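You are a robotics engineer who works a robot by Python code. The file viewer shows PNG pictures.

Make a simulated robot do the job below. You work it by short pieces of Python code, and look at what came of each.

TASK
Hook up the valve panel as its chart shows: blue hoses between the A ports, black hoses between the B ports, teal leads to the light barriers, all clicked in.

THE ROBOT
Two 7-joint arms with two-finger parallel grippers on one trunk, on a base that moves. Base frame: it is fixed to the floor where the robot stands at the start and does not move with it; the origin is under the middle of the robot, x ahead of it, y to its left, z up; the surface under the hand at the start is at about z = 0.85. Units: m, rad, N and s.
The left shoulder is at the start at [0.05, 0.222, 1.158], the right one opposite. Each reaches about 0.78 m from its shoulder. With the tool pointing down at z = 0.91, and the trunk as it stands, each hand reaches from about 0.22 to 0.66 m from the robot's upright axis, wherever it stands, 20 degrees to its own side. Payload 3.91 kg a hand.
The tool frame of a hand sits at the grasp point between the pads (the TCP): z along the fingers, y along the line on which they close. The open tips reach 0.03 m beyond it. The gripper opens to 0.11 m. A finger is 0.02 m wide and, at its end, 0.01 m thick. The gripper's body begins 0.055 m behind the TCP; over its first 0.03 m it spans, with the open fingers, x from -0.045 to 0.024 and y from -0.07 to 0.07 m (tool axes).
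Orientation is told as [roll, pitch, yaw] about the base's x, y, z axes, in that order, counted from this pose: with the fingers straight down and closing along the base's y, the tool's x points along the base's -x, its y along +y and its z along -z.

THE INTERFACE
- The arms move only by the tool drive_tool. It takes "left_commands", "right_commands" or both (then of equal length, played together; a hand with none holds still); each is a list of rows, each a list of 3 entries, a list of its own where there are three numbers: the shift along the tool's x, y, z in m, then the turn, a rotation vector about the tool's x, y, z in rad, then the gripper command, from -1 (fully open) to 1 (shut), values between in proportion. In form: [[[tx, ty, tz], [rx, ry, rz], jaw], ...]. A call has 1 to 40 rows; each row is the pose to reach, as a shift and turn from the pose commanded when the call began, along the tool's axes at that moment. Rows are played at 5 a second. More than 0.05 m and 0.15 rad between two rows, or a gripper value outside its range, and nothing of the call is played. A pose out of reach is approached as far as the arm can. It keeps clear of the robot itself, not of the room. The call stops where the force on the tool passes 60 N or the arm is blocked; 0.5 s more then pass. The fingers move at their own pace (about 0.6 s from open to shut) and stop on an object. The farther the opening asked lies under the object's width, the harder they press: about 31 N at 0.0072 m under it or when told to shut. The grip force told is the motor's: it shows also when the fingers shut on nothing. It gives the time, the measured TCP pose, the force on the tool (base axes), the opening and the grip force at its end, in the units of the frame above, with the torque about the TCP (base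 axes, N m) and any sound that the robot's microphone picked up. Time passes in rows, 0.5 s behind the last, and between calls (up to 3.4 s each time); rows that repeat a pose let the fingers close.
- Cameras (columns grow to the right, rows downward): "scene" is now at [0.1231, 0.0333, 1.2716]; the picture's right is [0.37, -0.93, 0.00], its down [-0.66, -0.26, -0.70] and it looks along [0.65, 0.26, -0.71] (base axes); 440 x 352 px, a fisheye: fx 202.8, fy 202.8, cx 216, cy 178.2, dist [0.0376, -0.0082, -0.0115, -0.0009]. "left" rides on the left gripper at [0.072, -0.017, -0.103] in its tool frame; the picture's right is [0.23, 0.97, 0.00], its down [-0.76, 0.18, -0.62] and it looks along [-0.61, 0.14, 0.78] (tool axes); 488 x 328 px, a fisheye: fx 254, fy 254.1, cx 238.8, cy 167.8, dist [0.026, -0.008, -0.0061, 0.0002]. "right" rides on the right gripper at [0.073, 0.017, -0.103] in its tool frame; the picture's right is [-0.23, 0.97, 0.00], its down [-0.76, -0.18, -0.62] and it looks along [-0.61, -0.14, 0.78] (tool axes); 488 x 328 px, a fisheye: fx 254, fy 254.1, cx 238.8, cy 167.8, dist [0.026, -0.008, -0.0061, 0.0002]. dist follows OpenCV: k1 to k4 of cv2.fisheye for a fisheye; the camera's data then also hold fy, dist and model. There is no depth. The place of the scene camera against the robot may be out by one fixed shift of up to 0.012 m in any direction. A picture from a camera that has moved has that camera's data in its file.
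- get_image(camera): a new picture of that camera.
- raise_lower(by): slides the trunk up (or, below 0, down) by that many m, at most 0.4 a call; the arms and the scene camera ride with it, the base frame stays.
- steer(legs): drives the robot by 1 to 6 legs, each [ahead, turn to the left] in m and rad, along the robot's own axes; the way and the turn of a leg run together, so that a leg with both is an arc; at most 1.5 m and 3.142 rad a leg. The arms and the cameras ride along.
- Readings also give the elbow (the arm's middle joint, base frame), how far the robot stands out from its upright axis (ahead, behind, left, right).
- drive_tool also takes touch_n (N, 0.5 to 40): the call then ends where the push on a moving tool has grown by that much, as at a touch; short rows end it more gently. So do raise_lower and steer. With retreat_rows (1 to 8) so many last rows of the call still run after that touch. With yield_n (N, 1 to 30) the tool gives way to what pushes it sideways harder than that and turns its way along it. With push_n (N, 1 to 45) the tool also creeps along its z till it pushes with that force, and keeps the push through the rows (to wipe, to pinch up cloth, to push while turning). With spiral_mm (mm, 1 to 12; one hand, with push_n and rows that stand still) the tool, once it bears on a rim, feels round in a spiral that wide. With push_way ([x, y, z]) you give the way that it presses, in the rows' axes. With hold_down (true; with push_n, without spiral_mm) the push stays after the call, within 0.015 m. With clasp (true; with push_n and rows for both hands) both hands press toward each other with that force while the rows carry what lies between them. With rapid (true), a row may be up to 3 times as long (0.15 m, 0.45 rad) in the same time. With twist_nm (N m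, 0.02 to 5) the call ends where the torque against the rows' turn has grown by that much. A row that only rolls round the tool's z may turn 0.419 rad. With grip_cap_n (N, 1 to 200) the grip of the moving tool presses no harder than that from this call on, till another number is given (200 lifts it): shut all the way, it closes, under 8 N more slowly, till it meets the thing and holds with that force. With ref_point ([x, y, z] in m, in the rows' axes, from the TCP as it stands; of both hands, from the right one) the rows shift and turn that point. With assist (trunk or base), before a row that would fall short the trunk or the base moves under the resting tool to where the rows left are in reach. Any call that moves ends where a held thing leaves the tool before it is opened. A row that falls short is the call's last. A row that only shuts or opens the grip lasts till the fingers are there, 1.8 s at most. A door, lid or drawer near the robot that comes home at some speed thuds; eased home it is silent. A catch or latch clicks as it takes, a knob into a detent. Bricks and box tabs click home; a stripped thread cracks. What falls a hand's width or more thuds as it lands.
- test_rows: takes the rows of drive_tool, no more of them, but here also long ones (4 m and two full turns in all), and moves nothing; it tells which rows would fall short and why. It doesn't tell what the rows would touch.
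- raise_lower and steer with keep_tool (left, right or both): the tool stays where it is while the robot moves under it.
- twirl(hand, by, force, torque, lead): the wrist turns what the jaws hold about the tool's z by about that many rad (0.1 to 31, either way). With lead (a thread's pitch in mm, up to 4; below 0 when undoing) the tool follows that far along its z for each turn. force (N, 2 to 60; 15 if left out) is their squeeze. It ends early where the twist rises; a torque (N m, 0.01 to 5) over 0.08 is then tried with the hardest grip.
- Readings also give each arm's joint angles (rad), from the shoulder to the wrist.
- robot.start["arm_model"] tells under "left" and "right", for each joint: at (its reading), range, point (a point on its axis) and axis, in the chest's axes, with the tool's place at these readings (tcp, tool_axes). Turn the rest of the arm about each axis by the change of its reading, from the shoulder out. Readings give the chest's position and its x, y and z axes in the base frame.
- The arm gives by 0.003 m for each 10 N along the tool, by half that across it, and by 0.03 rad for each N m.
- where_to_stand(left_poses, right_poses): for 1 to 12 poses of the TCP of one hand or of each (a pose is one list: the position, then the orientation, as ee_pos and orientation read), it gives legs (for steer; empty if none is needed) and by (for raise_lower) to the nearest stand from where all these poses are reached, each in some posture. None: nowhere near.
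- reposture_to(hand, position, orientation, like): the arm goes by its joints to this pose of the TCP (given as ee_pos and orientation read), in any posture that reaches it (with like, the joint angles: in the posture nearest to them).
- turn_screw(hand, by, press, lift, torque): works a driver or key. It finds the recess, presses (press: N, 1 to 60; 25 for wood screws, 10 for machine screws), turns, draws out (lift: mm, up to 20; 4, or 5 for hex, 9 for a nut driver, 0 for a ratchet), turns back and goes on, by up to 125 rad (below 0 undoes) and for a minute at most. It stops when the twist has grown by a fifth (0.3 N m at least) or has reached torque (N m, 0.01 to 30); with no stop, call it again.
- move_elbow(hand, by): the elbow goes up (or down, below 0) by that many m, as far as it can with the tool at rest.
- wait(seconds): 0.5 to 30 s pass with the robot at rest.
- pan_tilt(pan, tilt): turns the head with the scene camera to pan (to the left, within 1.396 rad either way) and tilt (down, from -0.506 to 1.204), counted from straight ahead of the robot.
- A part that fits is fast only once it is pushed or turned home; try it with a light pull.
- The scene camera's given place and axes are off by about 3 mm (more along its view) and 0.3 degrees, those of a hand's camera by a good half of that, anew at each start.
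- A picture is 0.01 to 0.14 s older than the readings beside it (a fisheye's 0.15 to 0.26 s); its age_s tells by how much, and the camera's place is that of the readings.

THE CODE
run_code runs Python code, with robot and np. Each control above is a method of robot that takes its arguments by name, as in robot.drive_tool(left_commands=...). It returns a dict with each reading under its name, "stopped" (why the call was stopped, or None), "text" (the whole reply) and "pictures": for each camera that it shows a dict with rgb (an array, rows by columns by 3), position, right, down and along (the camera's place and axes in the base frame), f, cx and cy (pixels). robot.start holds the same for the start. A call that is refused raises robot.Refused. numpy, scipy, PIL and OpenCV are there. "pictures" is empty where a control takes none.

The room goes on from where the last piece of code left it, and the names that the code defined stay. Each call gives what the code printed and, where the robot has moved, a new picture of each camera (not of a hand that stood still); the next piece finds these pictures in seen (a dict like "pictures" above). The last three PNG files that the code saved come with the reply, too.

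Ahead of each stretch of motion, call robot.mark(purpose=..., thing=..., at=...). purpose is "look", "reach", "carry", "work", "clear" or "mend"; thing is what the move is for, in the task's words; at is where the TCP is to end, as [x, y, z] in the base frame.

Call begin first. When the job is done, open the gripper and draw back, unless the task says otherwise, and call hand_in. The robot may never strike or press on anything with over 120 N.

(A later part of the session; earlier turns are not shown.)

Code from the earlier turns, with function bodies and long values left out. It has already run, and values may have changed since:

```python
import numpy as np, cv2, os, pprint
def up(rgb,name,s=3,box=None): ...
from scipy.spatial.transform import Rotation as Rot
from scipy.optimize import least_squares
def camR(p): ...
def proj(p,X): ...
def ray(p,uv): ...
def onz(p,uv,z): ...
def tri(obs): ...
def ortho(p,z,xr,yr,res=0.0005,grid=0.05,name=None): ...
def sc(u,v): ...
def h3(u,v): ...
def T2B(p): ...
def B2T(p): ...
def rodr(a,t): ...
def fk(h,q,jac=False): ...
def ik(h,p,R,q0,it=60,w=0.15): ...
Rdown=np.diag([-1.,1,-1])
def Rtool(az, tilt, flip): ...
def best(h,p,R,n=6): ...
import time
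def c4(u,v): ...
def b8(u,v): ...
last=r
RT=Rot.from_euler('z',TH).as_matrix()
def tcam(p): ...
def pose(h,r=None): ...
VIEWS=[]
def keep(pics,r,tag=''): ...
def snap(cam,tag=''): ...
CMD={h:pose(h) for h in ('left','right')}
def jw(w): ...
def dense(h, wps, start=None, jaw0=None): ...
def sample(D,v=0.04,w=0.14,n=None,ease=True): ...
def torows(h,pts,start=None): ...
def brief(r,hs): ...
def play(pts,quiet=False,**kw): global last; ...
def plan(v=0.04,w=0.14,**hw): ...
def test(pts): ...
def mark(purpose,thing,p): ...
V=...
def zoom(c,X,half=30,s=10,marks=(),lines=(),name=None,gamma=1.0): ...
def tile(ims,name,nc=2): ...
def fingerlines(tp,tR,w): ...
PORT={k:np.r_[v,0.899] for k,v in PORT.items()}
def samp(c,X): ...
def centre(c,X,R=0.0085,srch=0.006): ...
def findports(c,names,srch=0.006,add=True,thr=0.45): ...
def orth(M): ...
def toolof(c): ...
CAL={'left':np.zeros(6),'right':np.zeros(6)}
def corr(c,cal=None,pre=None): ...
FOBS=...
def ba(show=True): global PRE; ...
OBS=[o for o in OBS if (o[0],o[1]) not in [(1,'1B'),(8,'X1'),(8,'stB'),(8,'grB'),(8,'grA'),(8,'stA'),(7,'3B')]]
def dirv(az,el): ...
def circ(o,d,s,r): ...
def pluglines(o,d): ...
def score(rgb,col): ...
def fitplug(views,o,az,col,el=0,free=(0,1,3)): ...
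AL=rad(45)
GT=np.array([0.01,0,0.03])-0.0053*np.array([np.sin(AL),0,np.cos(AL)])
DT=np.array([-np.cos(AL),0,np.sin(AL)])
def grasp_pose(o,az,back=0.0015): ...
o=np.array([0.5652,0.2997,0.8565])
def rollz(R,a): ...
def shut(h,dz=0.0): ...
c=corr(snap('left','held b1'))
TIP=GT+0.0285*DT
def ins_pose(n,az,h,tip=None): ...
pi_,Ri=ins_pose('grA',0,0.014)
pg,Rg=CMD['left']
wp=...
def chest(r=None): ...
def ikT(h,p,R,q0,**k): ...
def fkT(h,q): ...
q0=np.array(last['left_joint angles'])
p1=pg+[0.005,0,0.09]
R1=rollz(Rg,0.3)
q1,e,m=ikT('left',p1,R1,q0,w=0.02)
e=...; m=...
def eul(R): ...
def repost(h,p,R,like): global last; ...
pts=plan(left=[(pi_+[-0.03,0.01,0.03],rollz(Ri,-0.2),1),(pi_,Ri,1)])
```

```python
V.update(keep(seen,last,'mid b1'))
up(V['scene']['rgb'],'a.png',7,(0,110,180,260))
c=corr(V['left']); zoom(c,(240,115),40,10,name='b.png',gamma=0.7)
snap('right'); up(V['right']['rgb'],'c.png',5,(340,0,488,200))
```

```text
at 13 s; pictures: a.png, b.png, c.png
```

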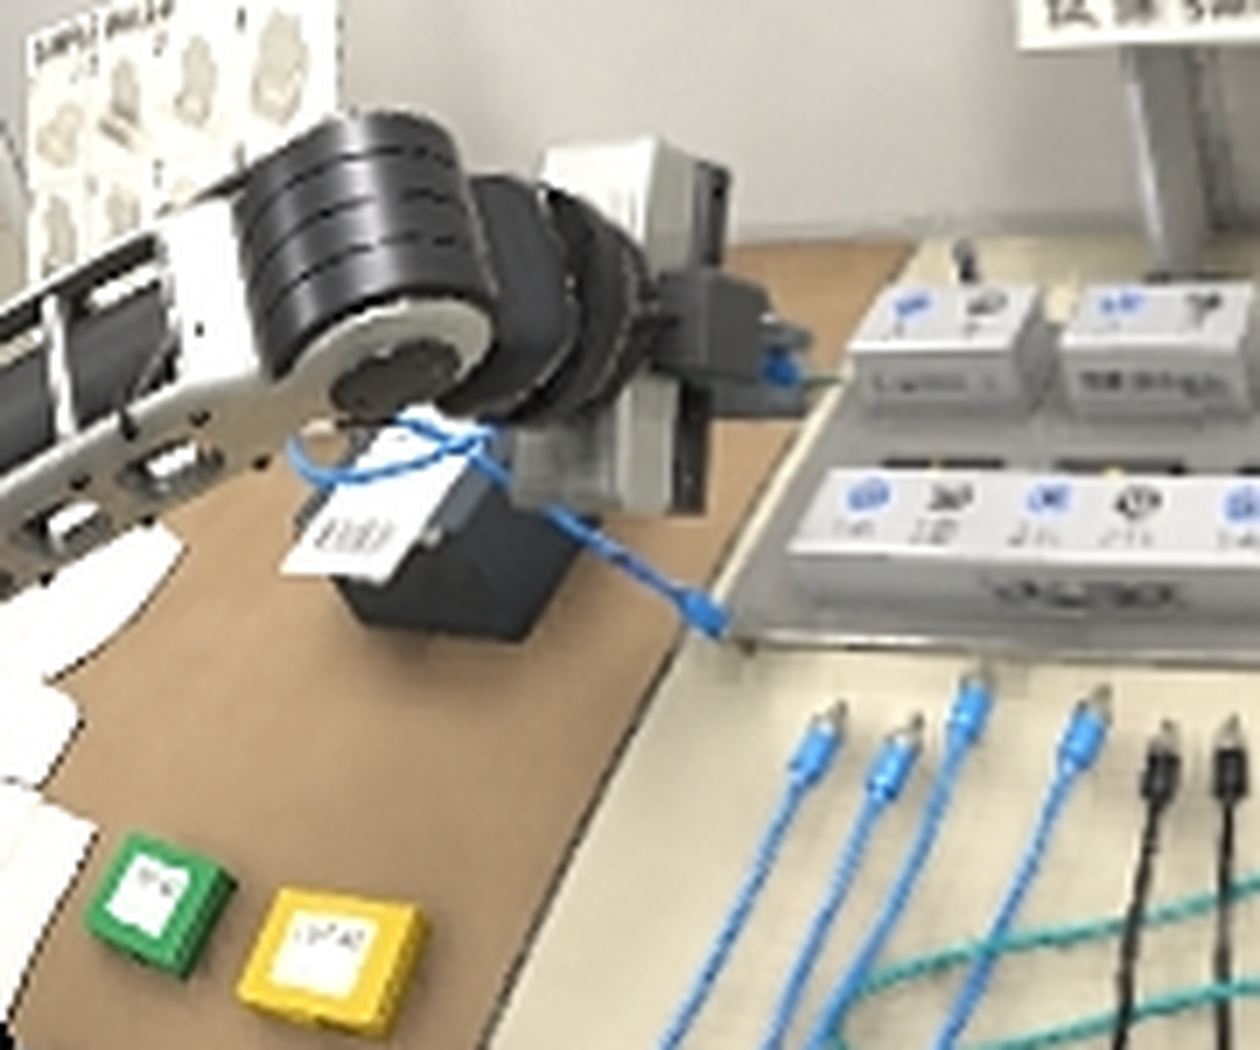

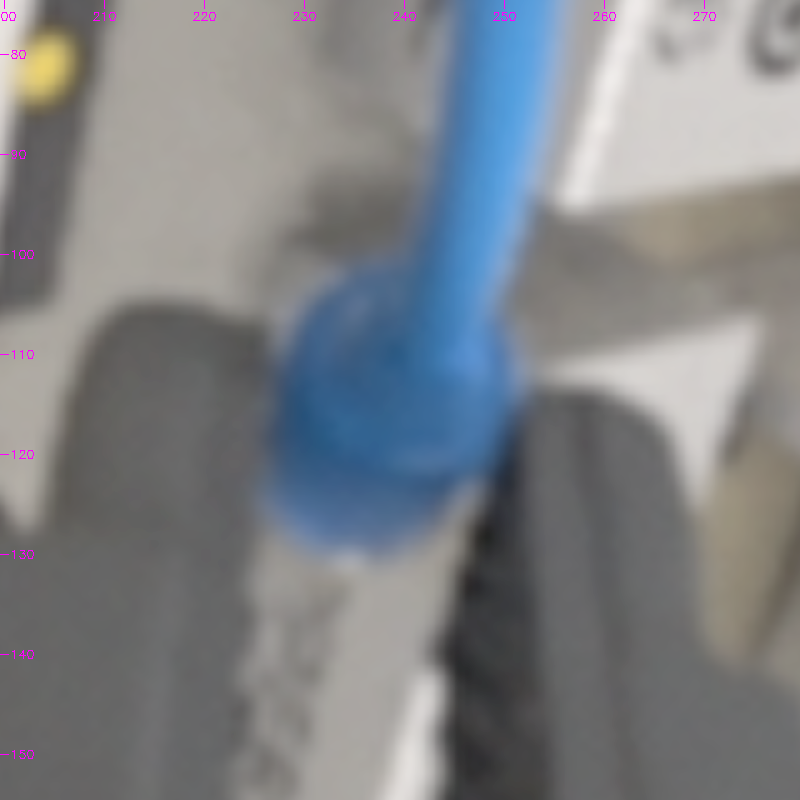

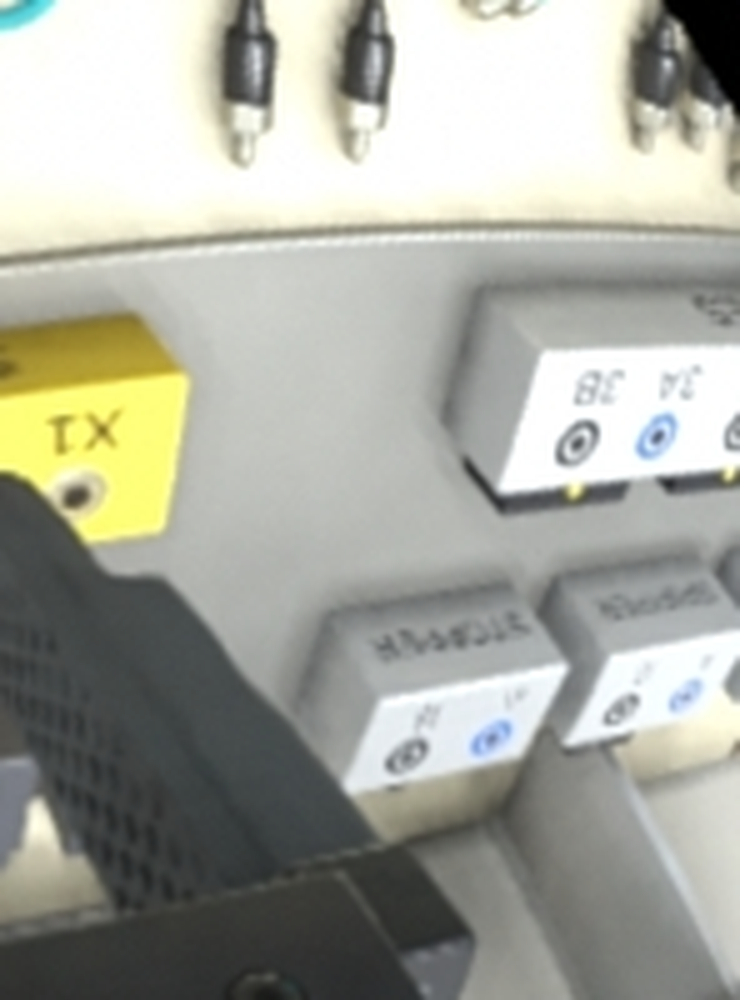

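```python
r=play(plan(v=0.03,left=[(pi_+[-0.03,0.01,0.035],rollz(Ri,-0.2),1),(pi_+[0,0,0.004],Ri,1)]))
def look(tag='',cams=('scene','left','right')):
    return {k:(snap(k,tag) if k=='scene' else corr(snap(k,tag))) for k in cams}
C=look('pre grA')
up(C['scene']['rgb'],'a.png',6,(20,60,240,240)); up(C['left']['rgb'][::-1,::-1],'b.png',3)
```

```text
left p [0.7861 0.1889 0.9552] dp [ 0.6 -0.1 -0.4] dR [0.002 0.    0.003] F [-1.1 -0.4 -0.6] w 0.0125 g 30.8 q [ 1.57  0.64 -1.8   1.38  0.92 -0.85 -2.06]
t 16.6 chest [ 0.126  -0.0167  1.1563] stopped None ["left joints allow a turn about the tool's z of: [1.222, -6.283]"]
at 17 s; pictures: scene, left, a.png, b.png
```

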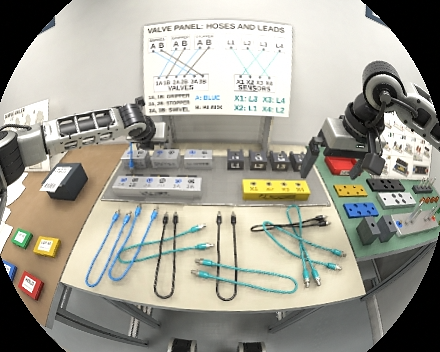

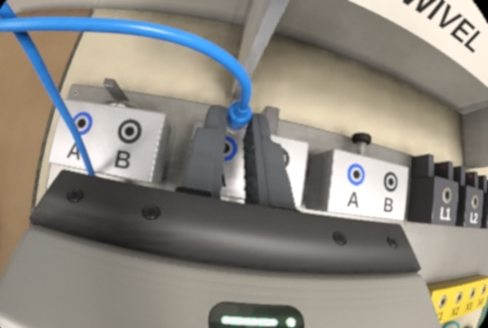

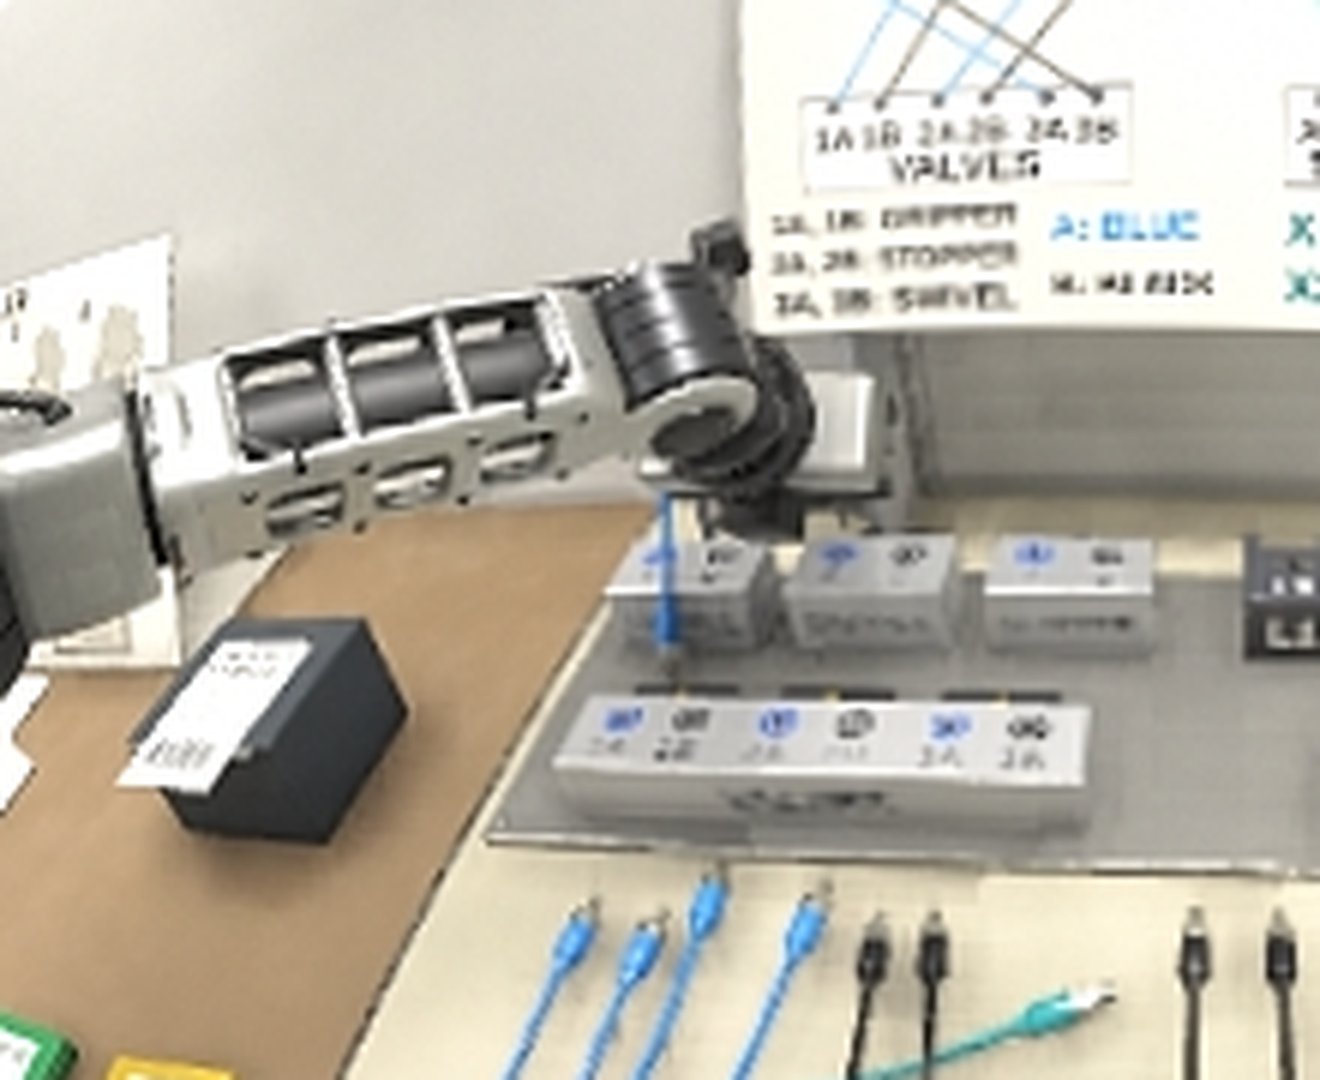

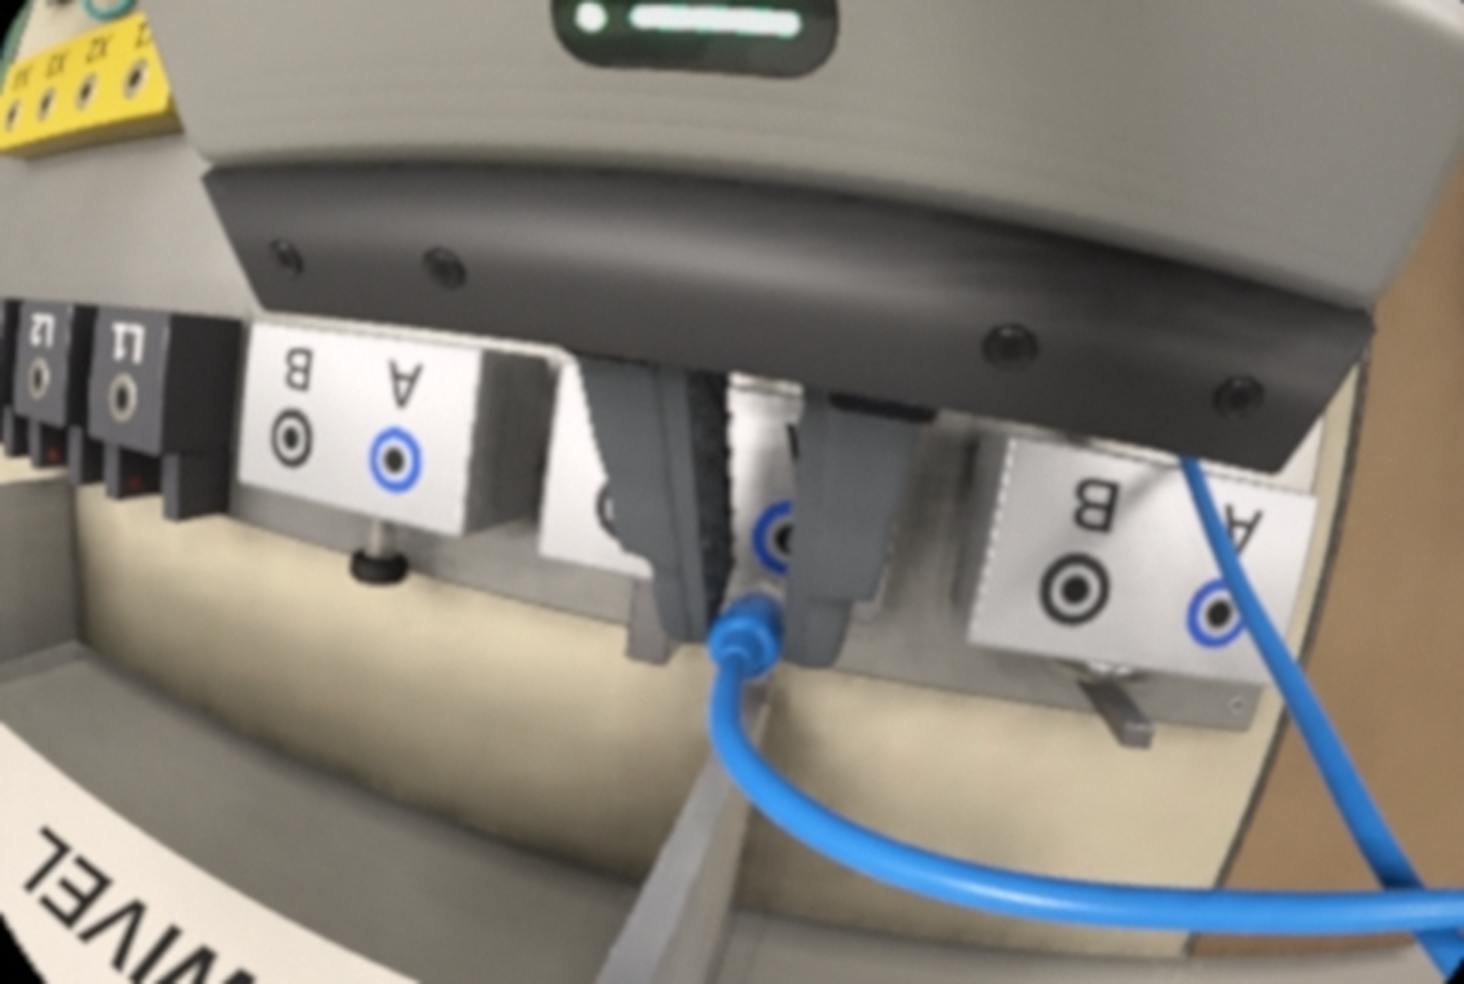

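```python
c=C['left']; cm=corr(V['left']) 
PORT.update({'swA':np.array([0.809,0.300,0.895]),'stA':np.array([0.809,0.078,0.895]),'stB':np.array([0.809,0.040,0.895]),'grB':np.array([0.809,0.151,0.895]),'L1':np.array([0.808,-0.057,0.895])})
cmid=corr([v for v in VIEWS if v['tag']=='mid b1' and v['cam']=='left'][0])
ims=findports(c,['swB','stA','stB','L1','L2'])+findports(cmid,['1A','1B','swA','swB'],srch=0.008)
tile(ims,'a.png',5)
z0=ba(); c=corr(c)
print('tool from cam',c['tp'],'cmd',CMD['left'][0])
def held(c,ot,dt): return c['tp']+c['tR']@ot,c['tR']@dt
OT=GT+0.0015*DT
o,d=held(c,OT,DT)
zoom(c,(236,128),36,14,lines=pluglines(o,d)+[circ(PORT['grA'],np.array([0,0,1.]),0,r_) for r_ in (0.0035,0.0065,0.0095)],name='b.png',gamma=0.8)
print(o+0.027*d)
```

```text
17 left swB [0.8139 0.2564 0.895 ] d [ 4.2 -5.6  0. ] [139.5 114.9] 0.65
17 left stA [0.802  0.0721 0.895 ] d [-7.  -5.9  0. ] [356.2 173.1] 0.13
17 left stB [0.8096 0.047  0.895 ] d [0.6 7.  0. ] [378.2 169.6] 0.39
17 left L1 [ 0.8097 -0.0511  0.895 ] d [1.7 5.9 0. ] [439.4 185. ] 0.03
17 left L2 [ 0.81   -0.1271  0.895 ] d [2.3 5.5 0. ] [469.6 193. ] 0.04
14 left 1A [0.6674 0.2734 0.8951] d [0.2 3.  0. ] [189.   68.5] 0.01
14 left 1B [0.6674 0.2353 0.895 ] d [0.2 2.7 0. ] [183.1 107.4] 0.05
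14 left swA [0.8106 0.2988 0.895 ] d [ 1.6 -1.2  0. ] [289.3  45.2] 0.06
14 left swB [0.8106 0.2567 0.895 ] d [ 0.9 -5.3  0. ] [279.2  75.9] 0.29
cal {'left': array([-0.0003,  0.0021, -0.0008, -0.0033, -0.0046, -0.0028]), 'right': array([ 0.0004,  0.0008,  0.0002,  0.0029, -0.003 ,  0.0023])} pre [ 0.0018 -0.0007 -0.0013] finger [-0.0005  0.0011 -0.0004] z0 0.8943377574697985
rms 0.7456099503682593 [(1, 'swB', [-2.8, 0.6]), (7, '3A', [-1.1, -3.4]), (14, '1A', [0.2, 1.8]), (14, 'swB', [-0.7, -2.1])] [[-0.5, 0.2], [-0.8, -0.2], [0.7, -0.4], [0.2, 0.4], [-0.2, -0.1], [0.1, -0.2]]
{'1A': [0.6686, 0.2713, 0.8942], '1B': [0.6685, 0.2338, 0.8943], '2A': [0.6695, 0.1866, 0.8943], '2B': [0.669, 0.149, 0.8944], '3A': [0.6691, 0.1036, 0.8946], '3B': [0.669, 0.0653, 0.8946], 'L1': [0.8099, -0.0528, 0.8943], 'L2': [0.8107, -0.1318, 0.8936], 'L3': [0.8102, -0.208, 0.8943], 'L4': [0.811, -0.2845, 0.8943], 'X1': [0.6674, -0.1049, 0.8943], 'X2': [0.6694, -0.1498, 0.8921], 'X3': [0.6697, -0.1938, 0.8922], 'X4': [0.6679, -0.2381, 0.8943], 'stA': [0.802, 0.0714, 0.8943], 'stB': [0.8096, 0.0461, 0.8943], 'swA': [0.8121, 0.2984, 0.8943], 'swB': [0.8099, 0.258, 0.8947]}
tool from cam [0.7876 0.1873 0.9562] cmd [0.7855 0.189  0.9556]
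[0.8106 0.1872 0.9135]
at 17 s; pictures: a.png, b.png
```

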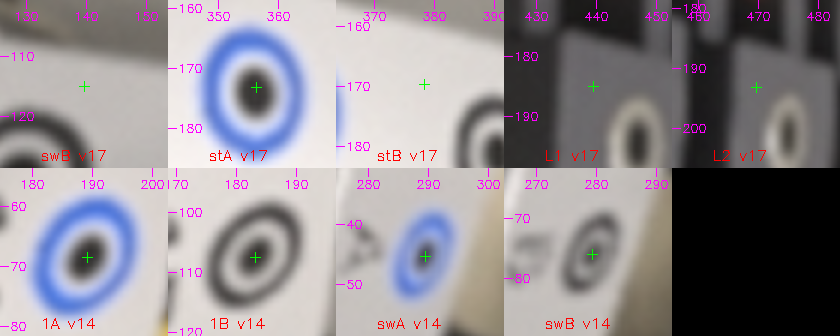

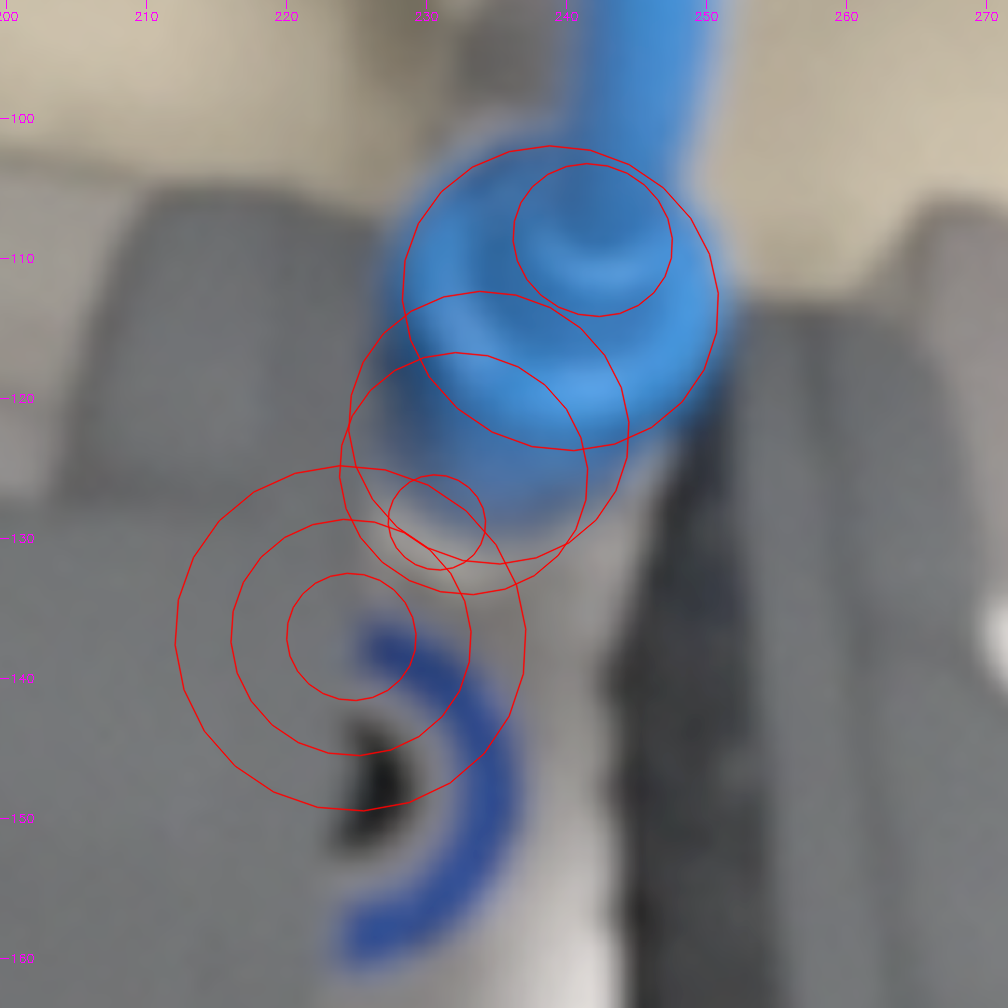

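```python
def centre(c,X,R=0.0095,srch=0.010):
    rr=np.linspace(0.0008,R,11); aa=np.linspace(0,2*np.pi,24,endpoint=False)
    O=np.stack([rr[:,None]*np.cos(aa),rr[:,None]*np.sin(aa),0*rr[:,None]*aa],-1)
    def cost(d):
        d=np.atleast_2d(d); I=samp(c,X+np.c_[d,np.zeros(len(d))][:,None,None,:]+O)
        return (I.var(2).mean((1,2))+60)/(I.reshape(len(d),-1,3).var(1).mean(1)+60)
    g=np.arange(-srch,srch+1e-9,0.001); G=np.stack(np.meshgrid(g,g),-1).reshape(-1,2); d=G[np.argmin(cost(G))]
    g=np.arange(-0.001,0.00101,0.0001); G=d+np.stack(np.meshgrid(g,g),-1).reshape(-1,2); cs=cost(G); d=G[np.argmin(cs)]
    Y=X+np.r_[d,0]; return Y,proj(c,Y),cs.min()
def findports(c,names,srch=0.008,add=True,thr=0.35):
    ims=[]
    for n in names:
        Y,uv,cs=centre(c,PORT[n],0.011 if n[0] not in 'XL' else 0.007,srch)
        print(c['id'],c['cam'],n,Y,'d',((Y-PORT[n])*1000).round(1),uv.round(1),round(cs,2))
        if add and cs<thr: OBS.append((c['id'],n,uv))
        im=zoom(c,Y,14,6,marks=[Y]); cv2.putText(im,n+' v%d'%c['id'],(40,160),0,0.5,(255,0,0),1); ims.append(im)
    return ims
OBS=[o for o in OBS if o[0] not in (14,17)]
for n in ('swA','swB','grA','grB','stA','stB','L1','L2','L3','L4'): PORT[n][0]=0.803; PORT[n][2]=0.899
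PORT['stB'][1]=0.036
ims=findports(c,['swB','stA','stB','L1','L2'])+findports(cmid,['1A','1B','swA','swB'])+findports(corr(VIEWS[8]),['stA','stB','grA','grB'])
tile(ims,'a.png',5)
VN={}
def grp(n): return 0 if n[0] in '123' else 1 if n[0]=='X' else 2 if n[0]=='L' else 3
def ba(show=True):
    global PRE
    names=sorted({o[1] for o in OBS}); vids=sorted({o[0] for o in OBS}); nP=3*len(names)
    def unpack(x):
        return {'left':x[:6],'right':x[6:12]},x[12:15],x[15:18],{n:x[22+3*i:25+3*i] for i,n in enumerate(names)},x[18:22],{v:x[22+nP+6*i:28+nP+6*i] for i,v in enumerate(vids)}
    def res(x,det=False):
        cal,pre,fo,Pp,z0,vn=unpack(x); e=[]
        for i in vids:
            cc=corr(VIEWS[i],cal,pre); cc['position']=cc['position']+vn[i][:3]; M=np.array([cc['right'],cc['down'],cc['along']])@Rot.from_rotvec(vn[i][3:]).as_matrix().T; cc['right'],cc['down'],cc['along']=M
            ob=[o for o in OBS if o[0]==i]; e.append((proj(cc,np.array([Pp[o[1]] for o in ob]))-np.array([o[2] for o in ob]))/0.3)
        e=np.vstack(e); f=[]; cf={'left':corr(VIEWS[7],cal),'right':corr(VIEWS[8],cal)}
        for h,w,sg,uv in FOBS:
            cc=cf[h]; f.append((proj(cc,cc['tp']+cc['tR']@(np.array([0.01+fo[0],sg*(w/2+fo[1]),0.03+fo[2]])))-uv)/0.6)
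        if det: return e,np.array(f)
        return np.r_[np.ravel(e),np.ravel(f),x[:3]/0.002,x[3:6]/0.003,x[6:9]/0.002,x[9:12]/0.003,pre/0.006,fo/0.001,(z0-0.897)/0.01,[(Pp[n][2]-z0[grp(n)])/0.0002 for n in names],np.ravel([vn[v]/np.r_[.001,.001,.001,.002,.002,.002] for v in vids])]
    x0=np.r_[CAL['left'],CAL['right'],PRE,np.zeros(3),[0.896]*4,np.concatenate([PORT[n] for n in names]),np.zeros(6*len(vids))]
    s=least_squares(res,x0,loss='soft_l1',x_scale=0.001,max_nfev=30); cal,PRE,fo,Pp,z0,vn=unpack(s.x)
    CAL.update(cal); PORT.update(Pp); VN.update(vn)
    if show:
        e,f=res(s.x,True); ob=[o for i in vids for o in OBS if o[0]==i]; print('cal',CAL,'pre',PRE,'finger',fo,'z0',z0); print('rms',np.sqrt((e**2).mean()),[(ob[i][0],ob[i][1],e[i].round(1).tolist()) for i in np.where(np.abs(e).max(1)>2)[0]],f.round(1).tolist())
        print({n:PORT[n].round(4).tolist() for n in names}); print({v:(vn[v]*1000).round(1).tolist() for v in vids})
t0=time.time(); ba(); print(time.time()-t0)
```

```text
17 left swB [0.7991 0.2599 0.899 ] d [-3.9  1.9  0. ] [129.1 130.8] 0.04
17 left stA [0.8002 0.0748 0.899 ] d [-2.8  3.4  0. ] [356. 174.] 0.03
17 left stB [0.8005 0.0334 0.899 ] d [-2.5 -2.6  0. ] [390.4 181.3] 0.05
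17 left L1 [ 0.796  -0.0565  0.899 ] d [-7.  -3.7  0. ] [443.4 197.7] 0.46
17 left L2 [ 0.8009 -0.1396  0.899 ] d [-2.1 -7.8  0. ] [475.1 201. ] 0.14
14 left 1A [0.668  0.2731 0.8942] d [-0.6  1.8  0. ] [189.   68.4] 0.03
14 left 1B [0.668  0.2349 0.8943] d [-0.5  1.1  0. ] [183.1 107.3] 0.05
14 left swA [0.804  0.2998 0.899 ] d [1.  1.4 0. ] [289.3  45.2] 0.1
14 left swB [0.8037 0.2589 0.899 ] d [0.7 0.9 0. ] [279.1  75.8] 0.2
8 right stA [0.8068 0.0804 0.899 ] d [3.8 9.  0. ] [435.7 148.3] 0.65
8 right stB [0.8061 0.0439 0.899 ] d [3.1 7.9 0. ] [420.7 151.1] 0.28
8 right grA [0.8048 0.1968 0.899 ] d [1.8 7.8 0. ] [476.5 139.1] 0.27
8 right grB [0.805  0.1556 0.899 ] d [2.  4.6 0. ] [463.5 141.9] 0.28
cal {'left': array([-0.001 ,  0.0024, -0.0005, -0.0022, -0.0027, -0.    ]), 'right': array([-0.0002,  0.0002,  0.0001, -0.0002, -0.0003,  0.0013])} pre [ 0.0026 -0.0016  0.0021] finger [-0.0008  0.0011 -0.0002] z0 [0.8955 0.8905 0.8996 0.903 ]
rms 0.1994005229018453 [] [[-0.3, 0.3], [-0.6, -0.3], [0.6, -0.2], [0.8, 0.2], [-0.0, -0.0], [-0.0, -0.1]]
{'1A': [0.6674, 0.2719, 0.8956], '1B': [0.6674, 0.234, 0.8955], '2A': [0.6679, 0.1881, 0.8956], '2B': [0.6679, 0.1504, 0.8955], '3A': [0.6682, 0.1042, 0.8955], '3B': [0.6683, 0.0661, 0.8955], 'L2': [0.8002, -0.1339, 0.8996], 'L3': [0.8007, -0.2076, 0.8996], 'L4': [0.8013, -0.2822, 0.8996], 'X1': [0.6702, -0.1051, 0.8905], 'X2': [0.6705, -0.1492, 0.8905], 'X3': [0.6708, -0.1935, 0.8905], 'X4': [0.6708, -0.2377, 0.8905], 'grA': [0.7987, 0.1911, 0.903], 'grB': [0.7988, 0.1503, 0.903], 'stA': [0.7991, 0.0794, 0.903], 'stB': [0.7993, 0.0395, 0.9031], 'swA': [0.7983, 0.2992, 0.903], 'swB': [0.7983, 0.2591, 0.903]}
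{1: [-0.0, -0.0, -0.1, -0.1, 0.1, 0.3], 2: [0.1, -0.0, 0.3, -0.3, -0.5, 0.1], 4: [0.4, 0.0, 0.2, -0.1, -0.9, -0.2], 5: [0.2, 0.7, -0.0, 0.5, -0.3, 1.0], 7: [-0.7, -0.6, -0.4, 0.1, 0.6, -1.1], 8: [0.1, 0.1, -0.0, 0.5, 0.4, -0.6], 14: [-0.1, -0.7, 0.5, -0.5, -0.6, -0.7], 17: [-0.0, 0.5, -0.4, 0.4, 0.1, 0.2]}
2.9992287158966064
at 17 s; pictures: a.png
```

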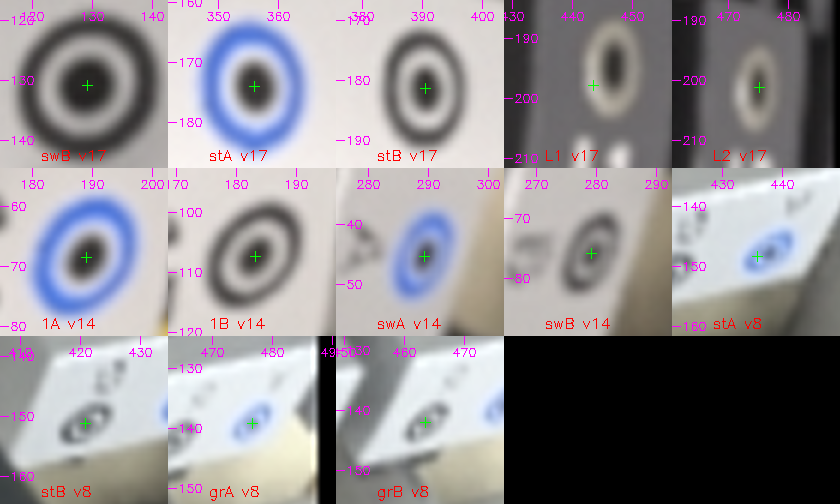

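```python
for n,v in {'grA':0.1893,'grB':0.1493}.items(): PORT[n]=np.array([0.7987,v,0.903])
OBS=[o for o in OBS if not (o[0]==8 and o[1] in('grA','grB','stB'))]
c=corr(c)
def viewoff(c,names):
    return np.mean([centre(c,PORT[n],0.011 if n[0] not in 'XL' else 0.007,0.005)[0]-PORT[n] for n in names],0)
off=viewoff(c,['swB','stA']); print('off',off)
UPT=-np.array([np.sin(AL),0,np.cos(AL)])
ot=OT-0.0006*UPT; o,d=held(c,ot,DT); tip=o+0.027*d; dl=PORT['grA']+off-tip; print(tip,dl)
zoom(c,(236,128),36,14,lines=pluglines(o,d)+[circ(PORT['grA']+off,np.array([0,0,1.]),0,r_) for r_ in (0.0035,0.0065,0.009)],name='b.png',gamma=0.8)
p,R=CMD['left']; pr=p+dl   # pose at which the pin's end meets the port's rim
mark("work","first blue hose into GRIPPER A",pr-[0,0,0.0095])
rows=[(p+[dl[0]*0.6,dl[1]*0.6,-0.002],R,1),(pr+[0,0,0.005],R,1),(pr+[0,0,0.003],R,1)]+[(pr+[0,0,z],R,1) for z in np.arange(0.001,-0.0131,-0.002)]
r=play({'left':rows},touch_n=8); print('depth',pr[2]-pose('left')[0][2])
c=corr(snap('left','in grA')); zoom(c,(236,128),36,14,name='a.png',gamma=0.8); print(c['tp'])
```

```text
off [ 0.0001 -0.0007  0.    ]
[0.8112 0.1872 0.9135] [-0.0124  0.0014 -0.0105]
left p [0.7737 0.1903 0.939 ] dp [ 0.6 -0.1  6.9] dR [-0.003 -0.003 -0.   ] F [ 1.3 -0.3  0.7] w 0.0125 g 31.4 q [ 1.54  0.67 -1.8   1.44  0.85 -0.84 -2.  ]
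t 20.1 chest [ 0.126  -0.0167  1.1562] stopped stopped in row 11 (left hand): the force on the tool changed by as much as was asked; the commanded pose now lies on the row's line, as far along as the tool got ["left joints allow a turn about the tool's z of: [1.396, -6.283]", "stopped in row 11 (left hand): the force on the tool changed by as much as was asked; the commanded pose now lies on the row's line, as far along as the tool got"]
depth 0.006102593036551918
[0.7737 0.1901 0.9383]
at 20 s; pictures: scene, left, b.png, a.png
```

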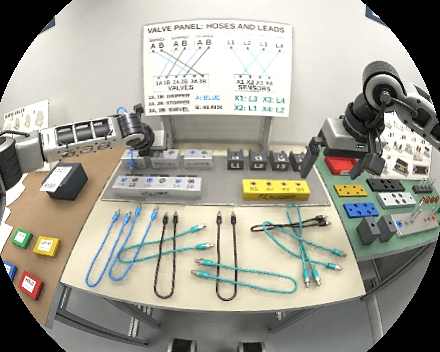

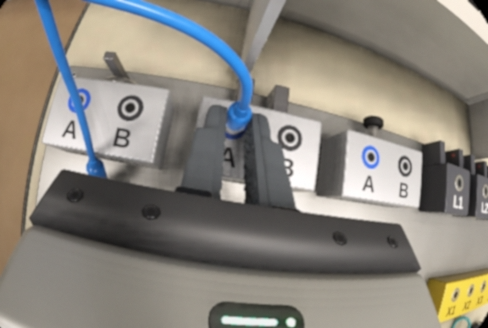

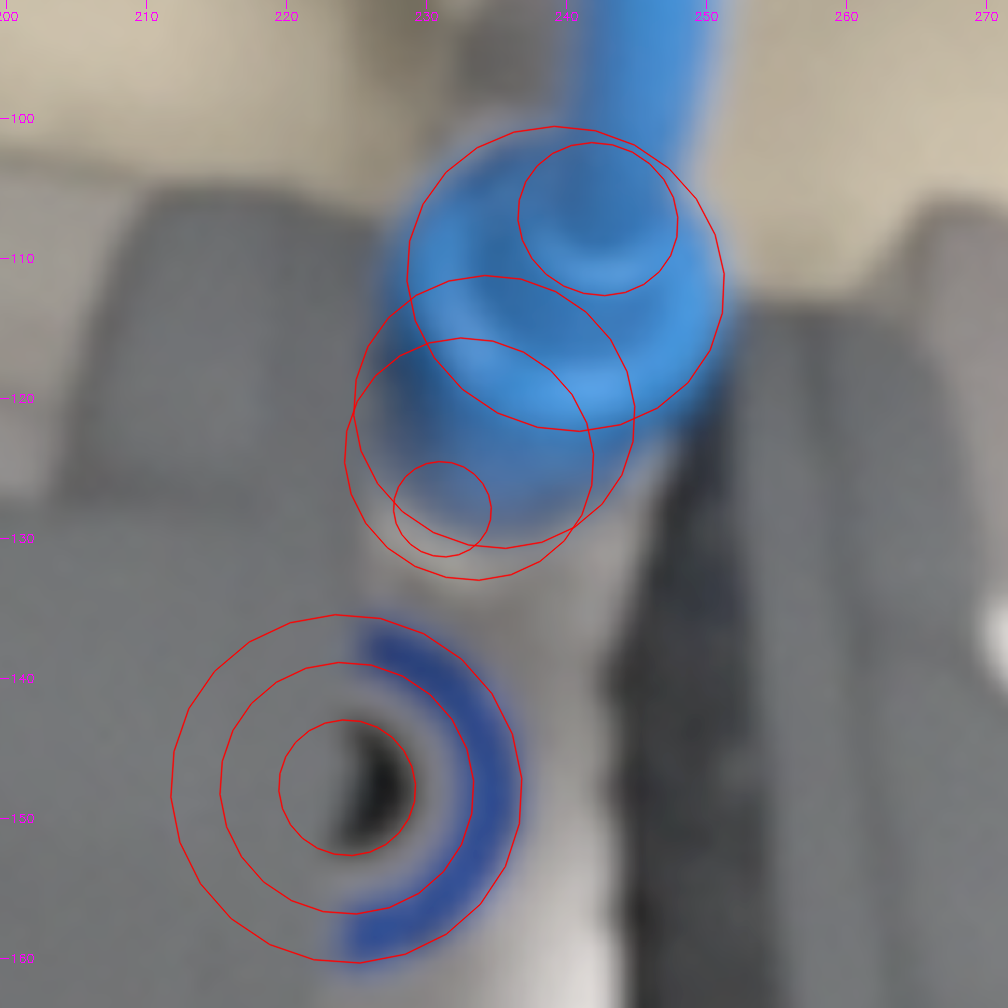

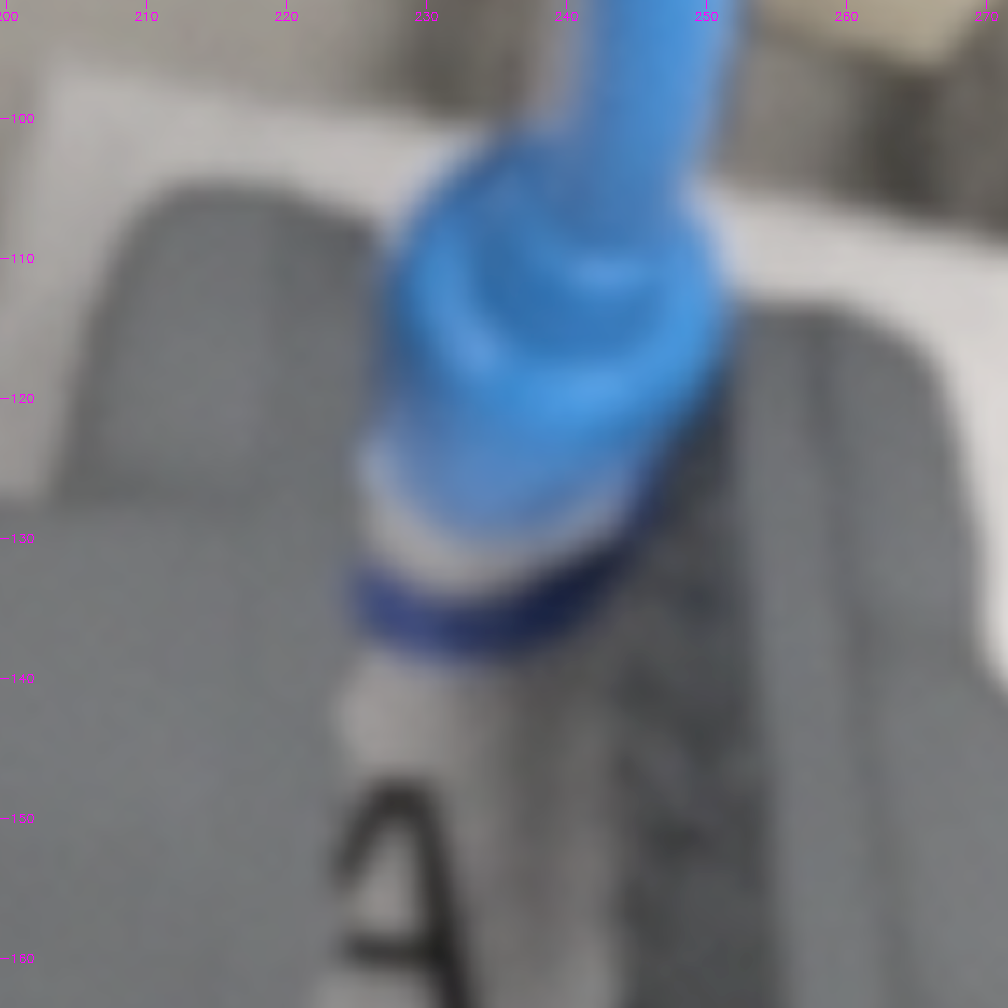

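```python
p,R=CMD['left']; R=Ri; CMD['left']=(np.r_[pr[:2],0.9386],Ri); p=CMD['left'][0]
rows=[(p+[0,0,-z],R,1) for z in (0.0015,0.003,0.0045,0.006,0.007,0.007,0.007)]
r=play({'left':rows},touch_n=25); print(r['text']); print('depth',pr[2]-pose('left')[0][2])
c=corr(snap('left','in grA')); zoom(c,(236,128),36,14,name='a.png',gamma=0.8); print(c['tp'])
```

```text
left p [0.7719 0.1917 0.9386] dp [-1.2  1.3  7. ] dR [-0.003 -0.017  0.001] F [-2.4  0.6 10.8] w 0.0125 g 31.6 q [ 1.53  0.68 -1.8   1.44  0.83 -0.83 -1.98]
t 21.6 chest [ 0.1259 -0.017   1.1572] stopped None ["left joints allow a turn about the tool's z of: [1.396, -6.283]"]
clock: 21.6
left_ee_pos: [0.7005, 0.3767, 0.9386]
left_orientation: [0.005, 0.802, -2.887]
left_contact_force: [-2.5, 0.0, 10.8]
left_mean force: [-2.45, -0.4, 10.45]
left_wrist_torque: [0.03, -0.15, -0.02]
left_width: 0.0125
left_finger_force: 31.6
left_joint angles: [1.531, 0.677, -1.799, 1.442, 0.827, -0.833, -1.981]
left_elbow: [0.3175, 0.468, 1.1429]
right_ee_pos: [0.5922, -0.0959, 1.0485]
right_orientation: [-0.001, -0.263, 0.251]
right_contact_force: [0.4, 0.2, -0.1]
right_mean force: [0.07, -0.3, 0.04]
right_wrist_torque: [0.0, -0.05, 0.03]
right_width: 0.1101
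right_finger_force: 0.0
right_joint angles: [1.756, 0.99, -1.522, 2.054, -1.613, 1.576, -2.089]
right_elbow: [0.4549, -0.3811, 1.1912]
left joints allow a turn about the tool's z of: [1.396, -6.283]
trunk travel left (down, up): [-0.398, 0.084]
robot x, y, heading: [0.1265, 0.0138, 0.237]
stands out: [0.672, 0.293, 0.462, 0.521]
chest position: [0.1262, 0.0147, 1.1572]
chest axes: [[0.972, 0.2351, 0.0014], [-0.2351, 0.972, 0.0004], [-0.0013, -0.0007, 1.0]]
head pan, tilt: [0.049, 0.721]
depth 0.006502593036551874
[0.7735 0.1909 0.9393]
at 22 s; pictures: scene, a.png
```

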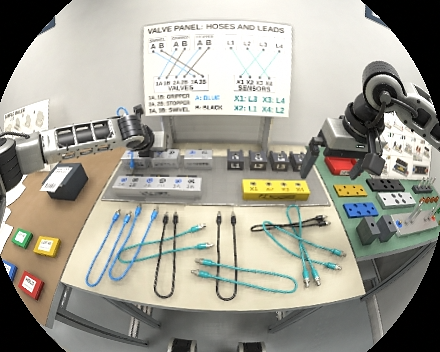

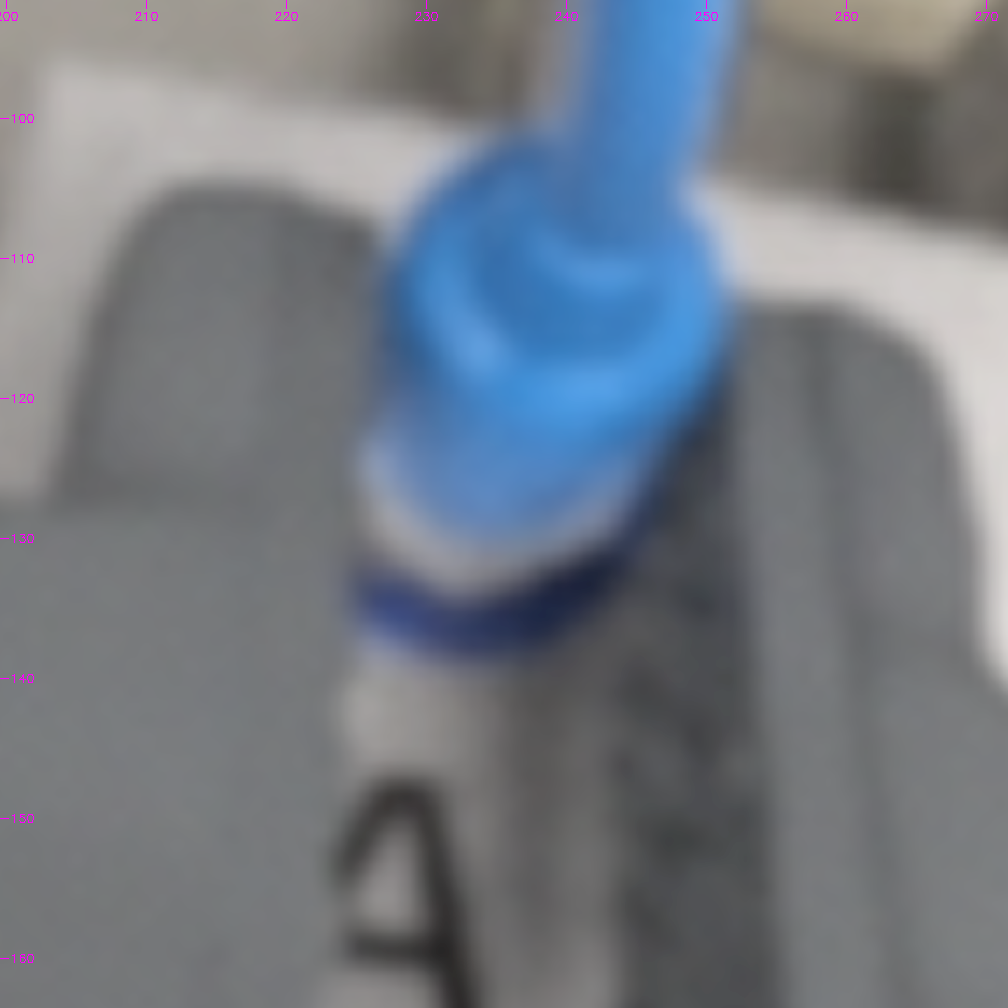

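```python
p,R=CMD['left']
rows=[(p+[0.0002*k,0,-z],R,1) for k,z in enumerate((0.0015,0.003,0.0045,0.006,0.007,0.008,0.008,0.008))]
r=play({'left':rows},touch_n=14); print(r.get('left_mean force'),r['left_wrist_torque']); print('depth',pr[2]-pose('left')[0][2])
c=corr(snap('left','in grA')); zoom(c,(236,128),36,14,name='a.png',gamma=0.8); print(c['tp'])
cr=corr(snap('right')); zoom(cr,PORT['grA']+[0,0,0.01],25,16,name='b.png');
```

```text
left p [0.7734 0.189  0.933 ] dp [-1.1 -1.3  9.4] dR [-0.003 -0.023  0.003] F [-6.2  1.8 14.9] w 0.0125 g 31.2 q [ 1.52  0.67 -1.8   1.43  0.81 -0.83 -1.97]
t 23.6 chest [ 0.1238 -0.0171  1.1567] stopped None ["left joints allow a turn about the tool's z of: [1.396, -6.283]", 'heard: snap']
None [0.11, -0.18, 0.04]
depth 0.012102593036551812
[0.7731 0.1895 0.9339]
at 24 s; pictures: scene, left, a.png, b.png
```

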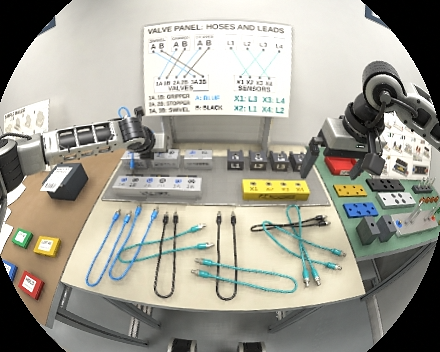

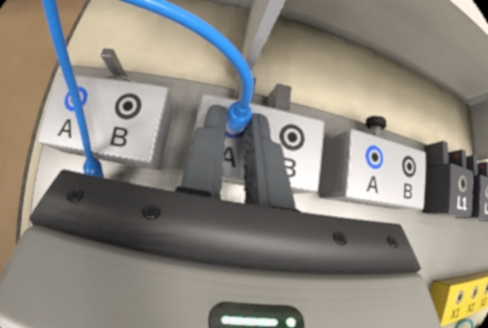

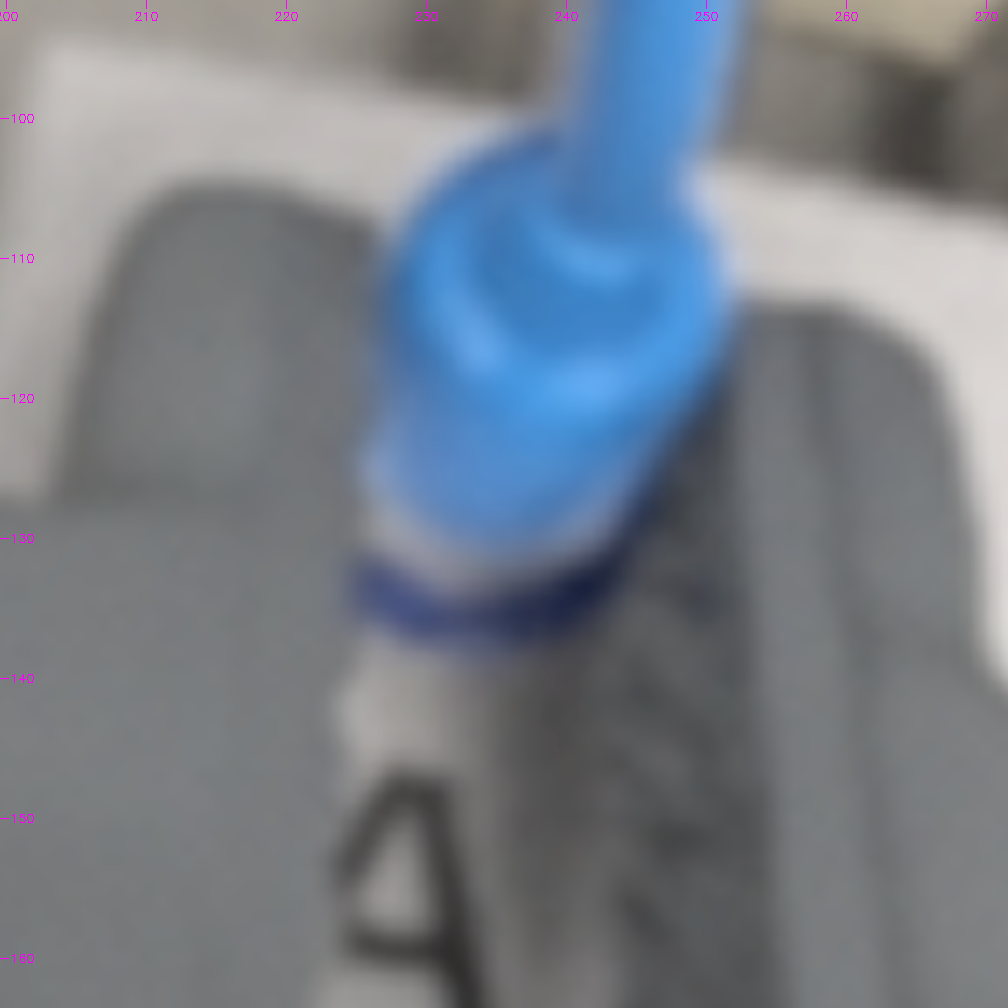

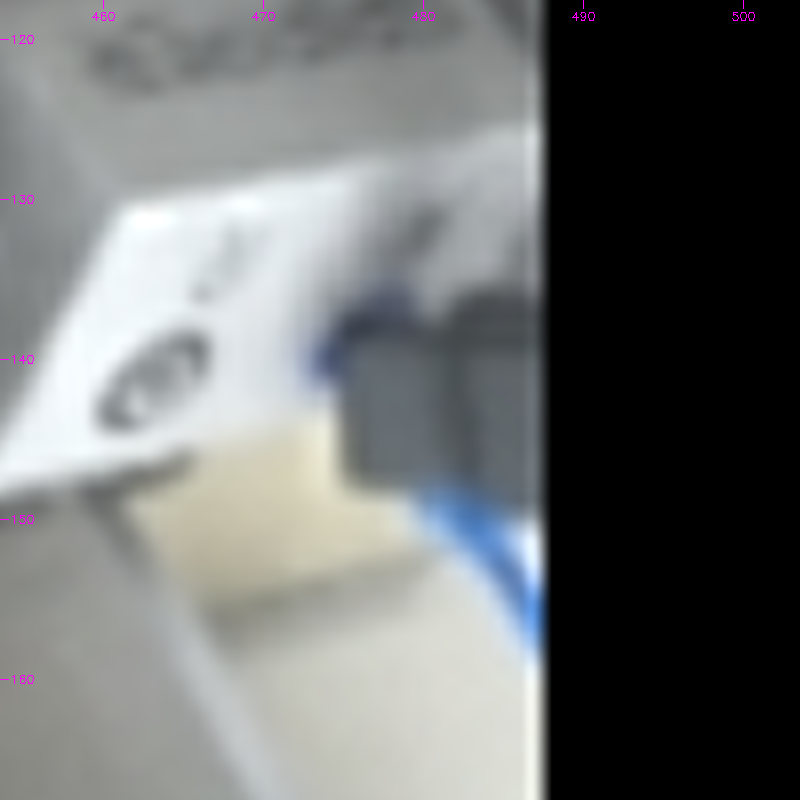

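```python
p,R=CMD['left']; ps=np.r_[pr[:2],0.9337]
r=play({'left':[(ps+[0,0,-0.003],R,1),(ps+[0,0,0.002],R,1)]+[(ps+[0,0,0.0035],R,1)]*3}); print(r.get('left_mean force'))
C=look('pull grA',('left','scene')); print(C['left']['tp'])
up(C['scene']['rgb'],'a.png',8,(70,80,210,210))
```

```text
left p [0.774  0.1913 0.9349] dp [ 0.9  0.9 -2.3] dR [-0.006  0.003 -0.001] F [ 2.  -2.4 -6.5] w 0.0125 g 30.9 q [ 1.53  0.67 -1.8   1.43  0.86 -0.84 -2.  ]
t 24.6 chest [ 0.1277 -0.017   1.1565] stopped None ["left joints allow a turn about the tool's z of: [1.396, -6.283]"]
[2.33, -2.06, -6.3]
[0.7746 0.1895 0.9351]
at 25 s; pictures: scene, a.png
```

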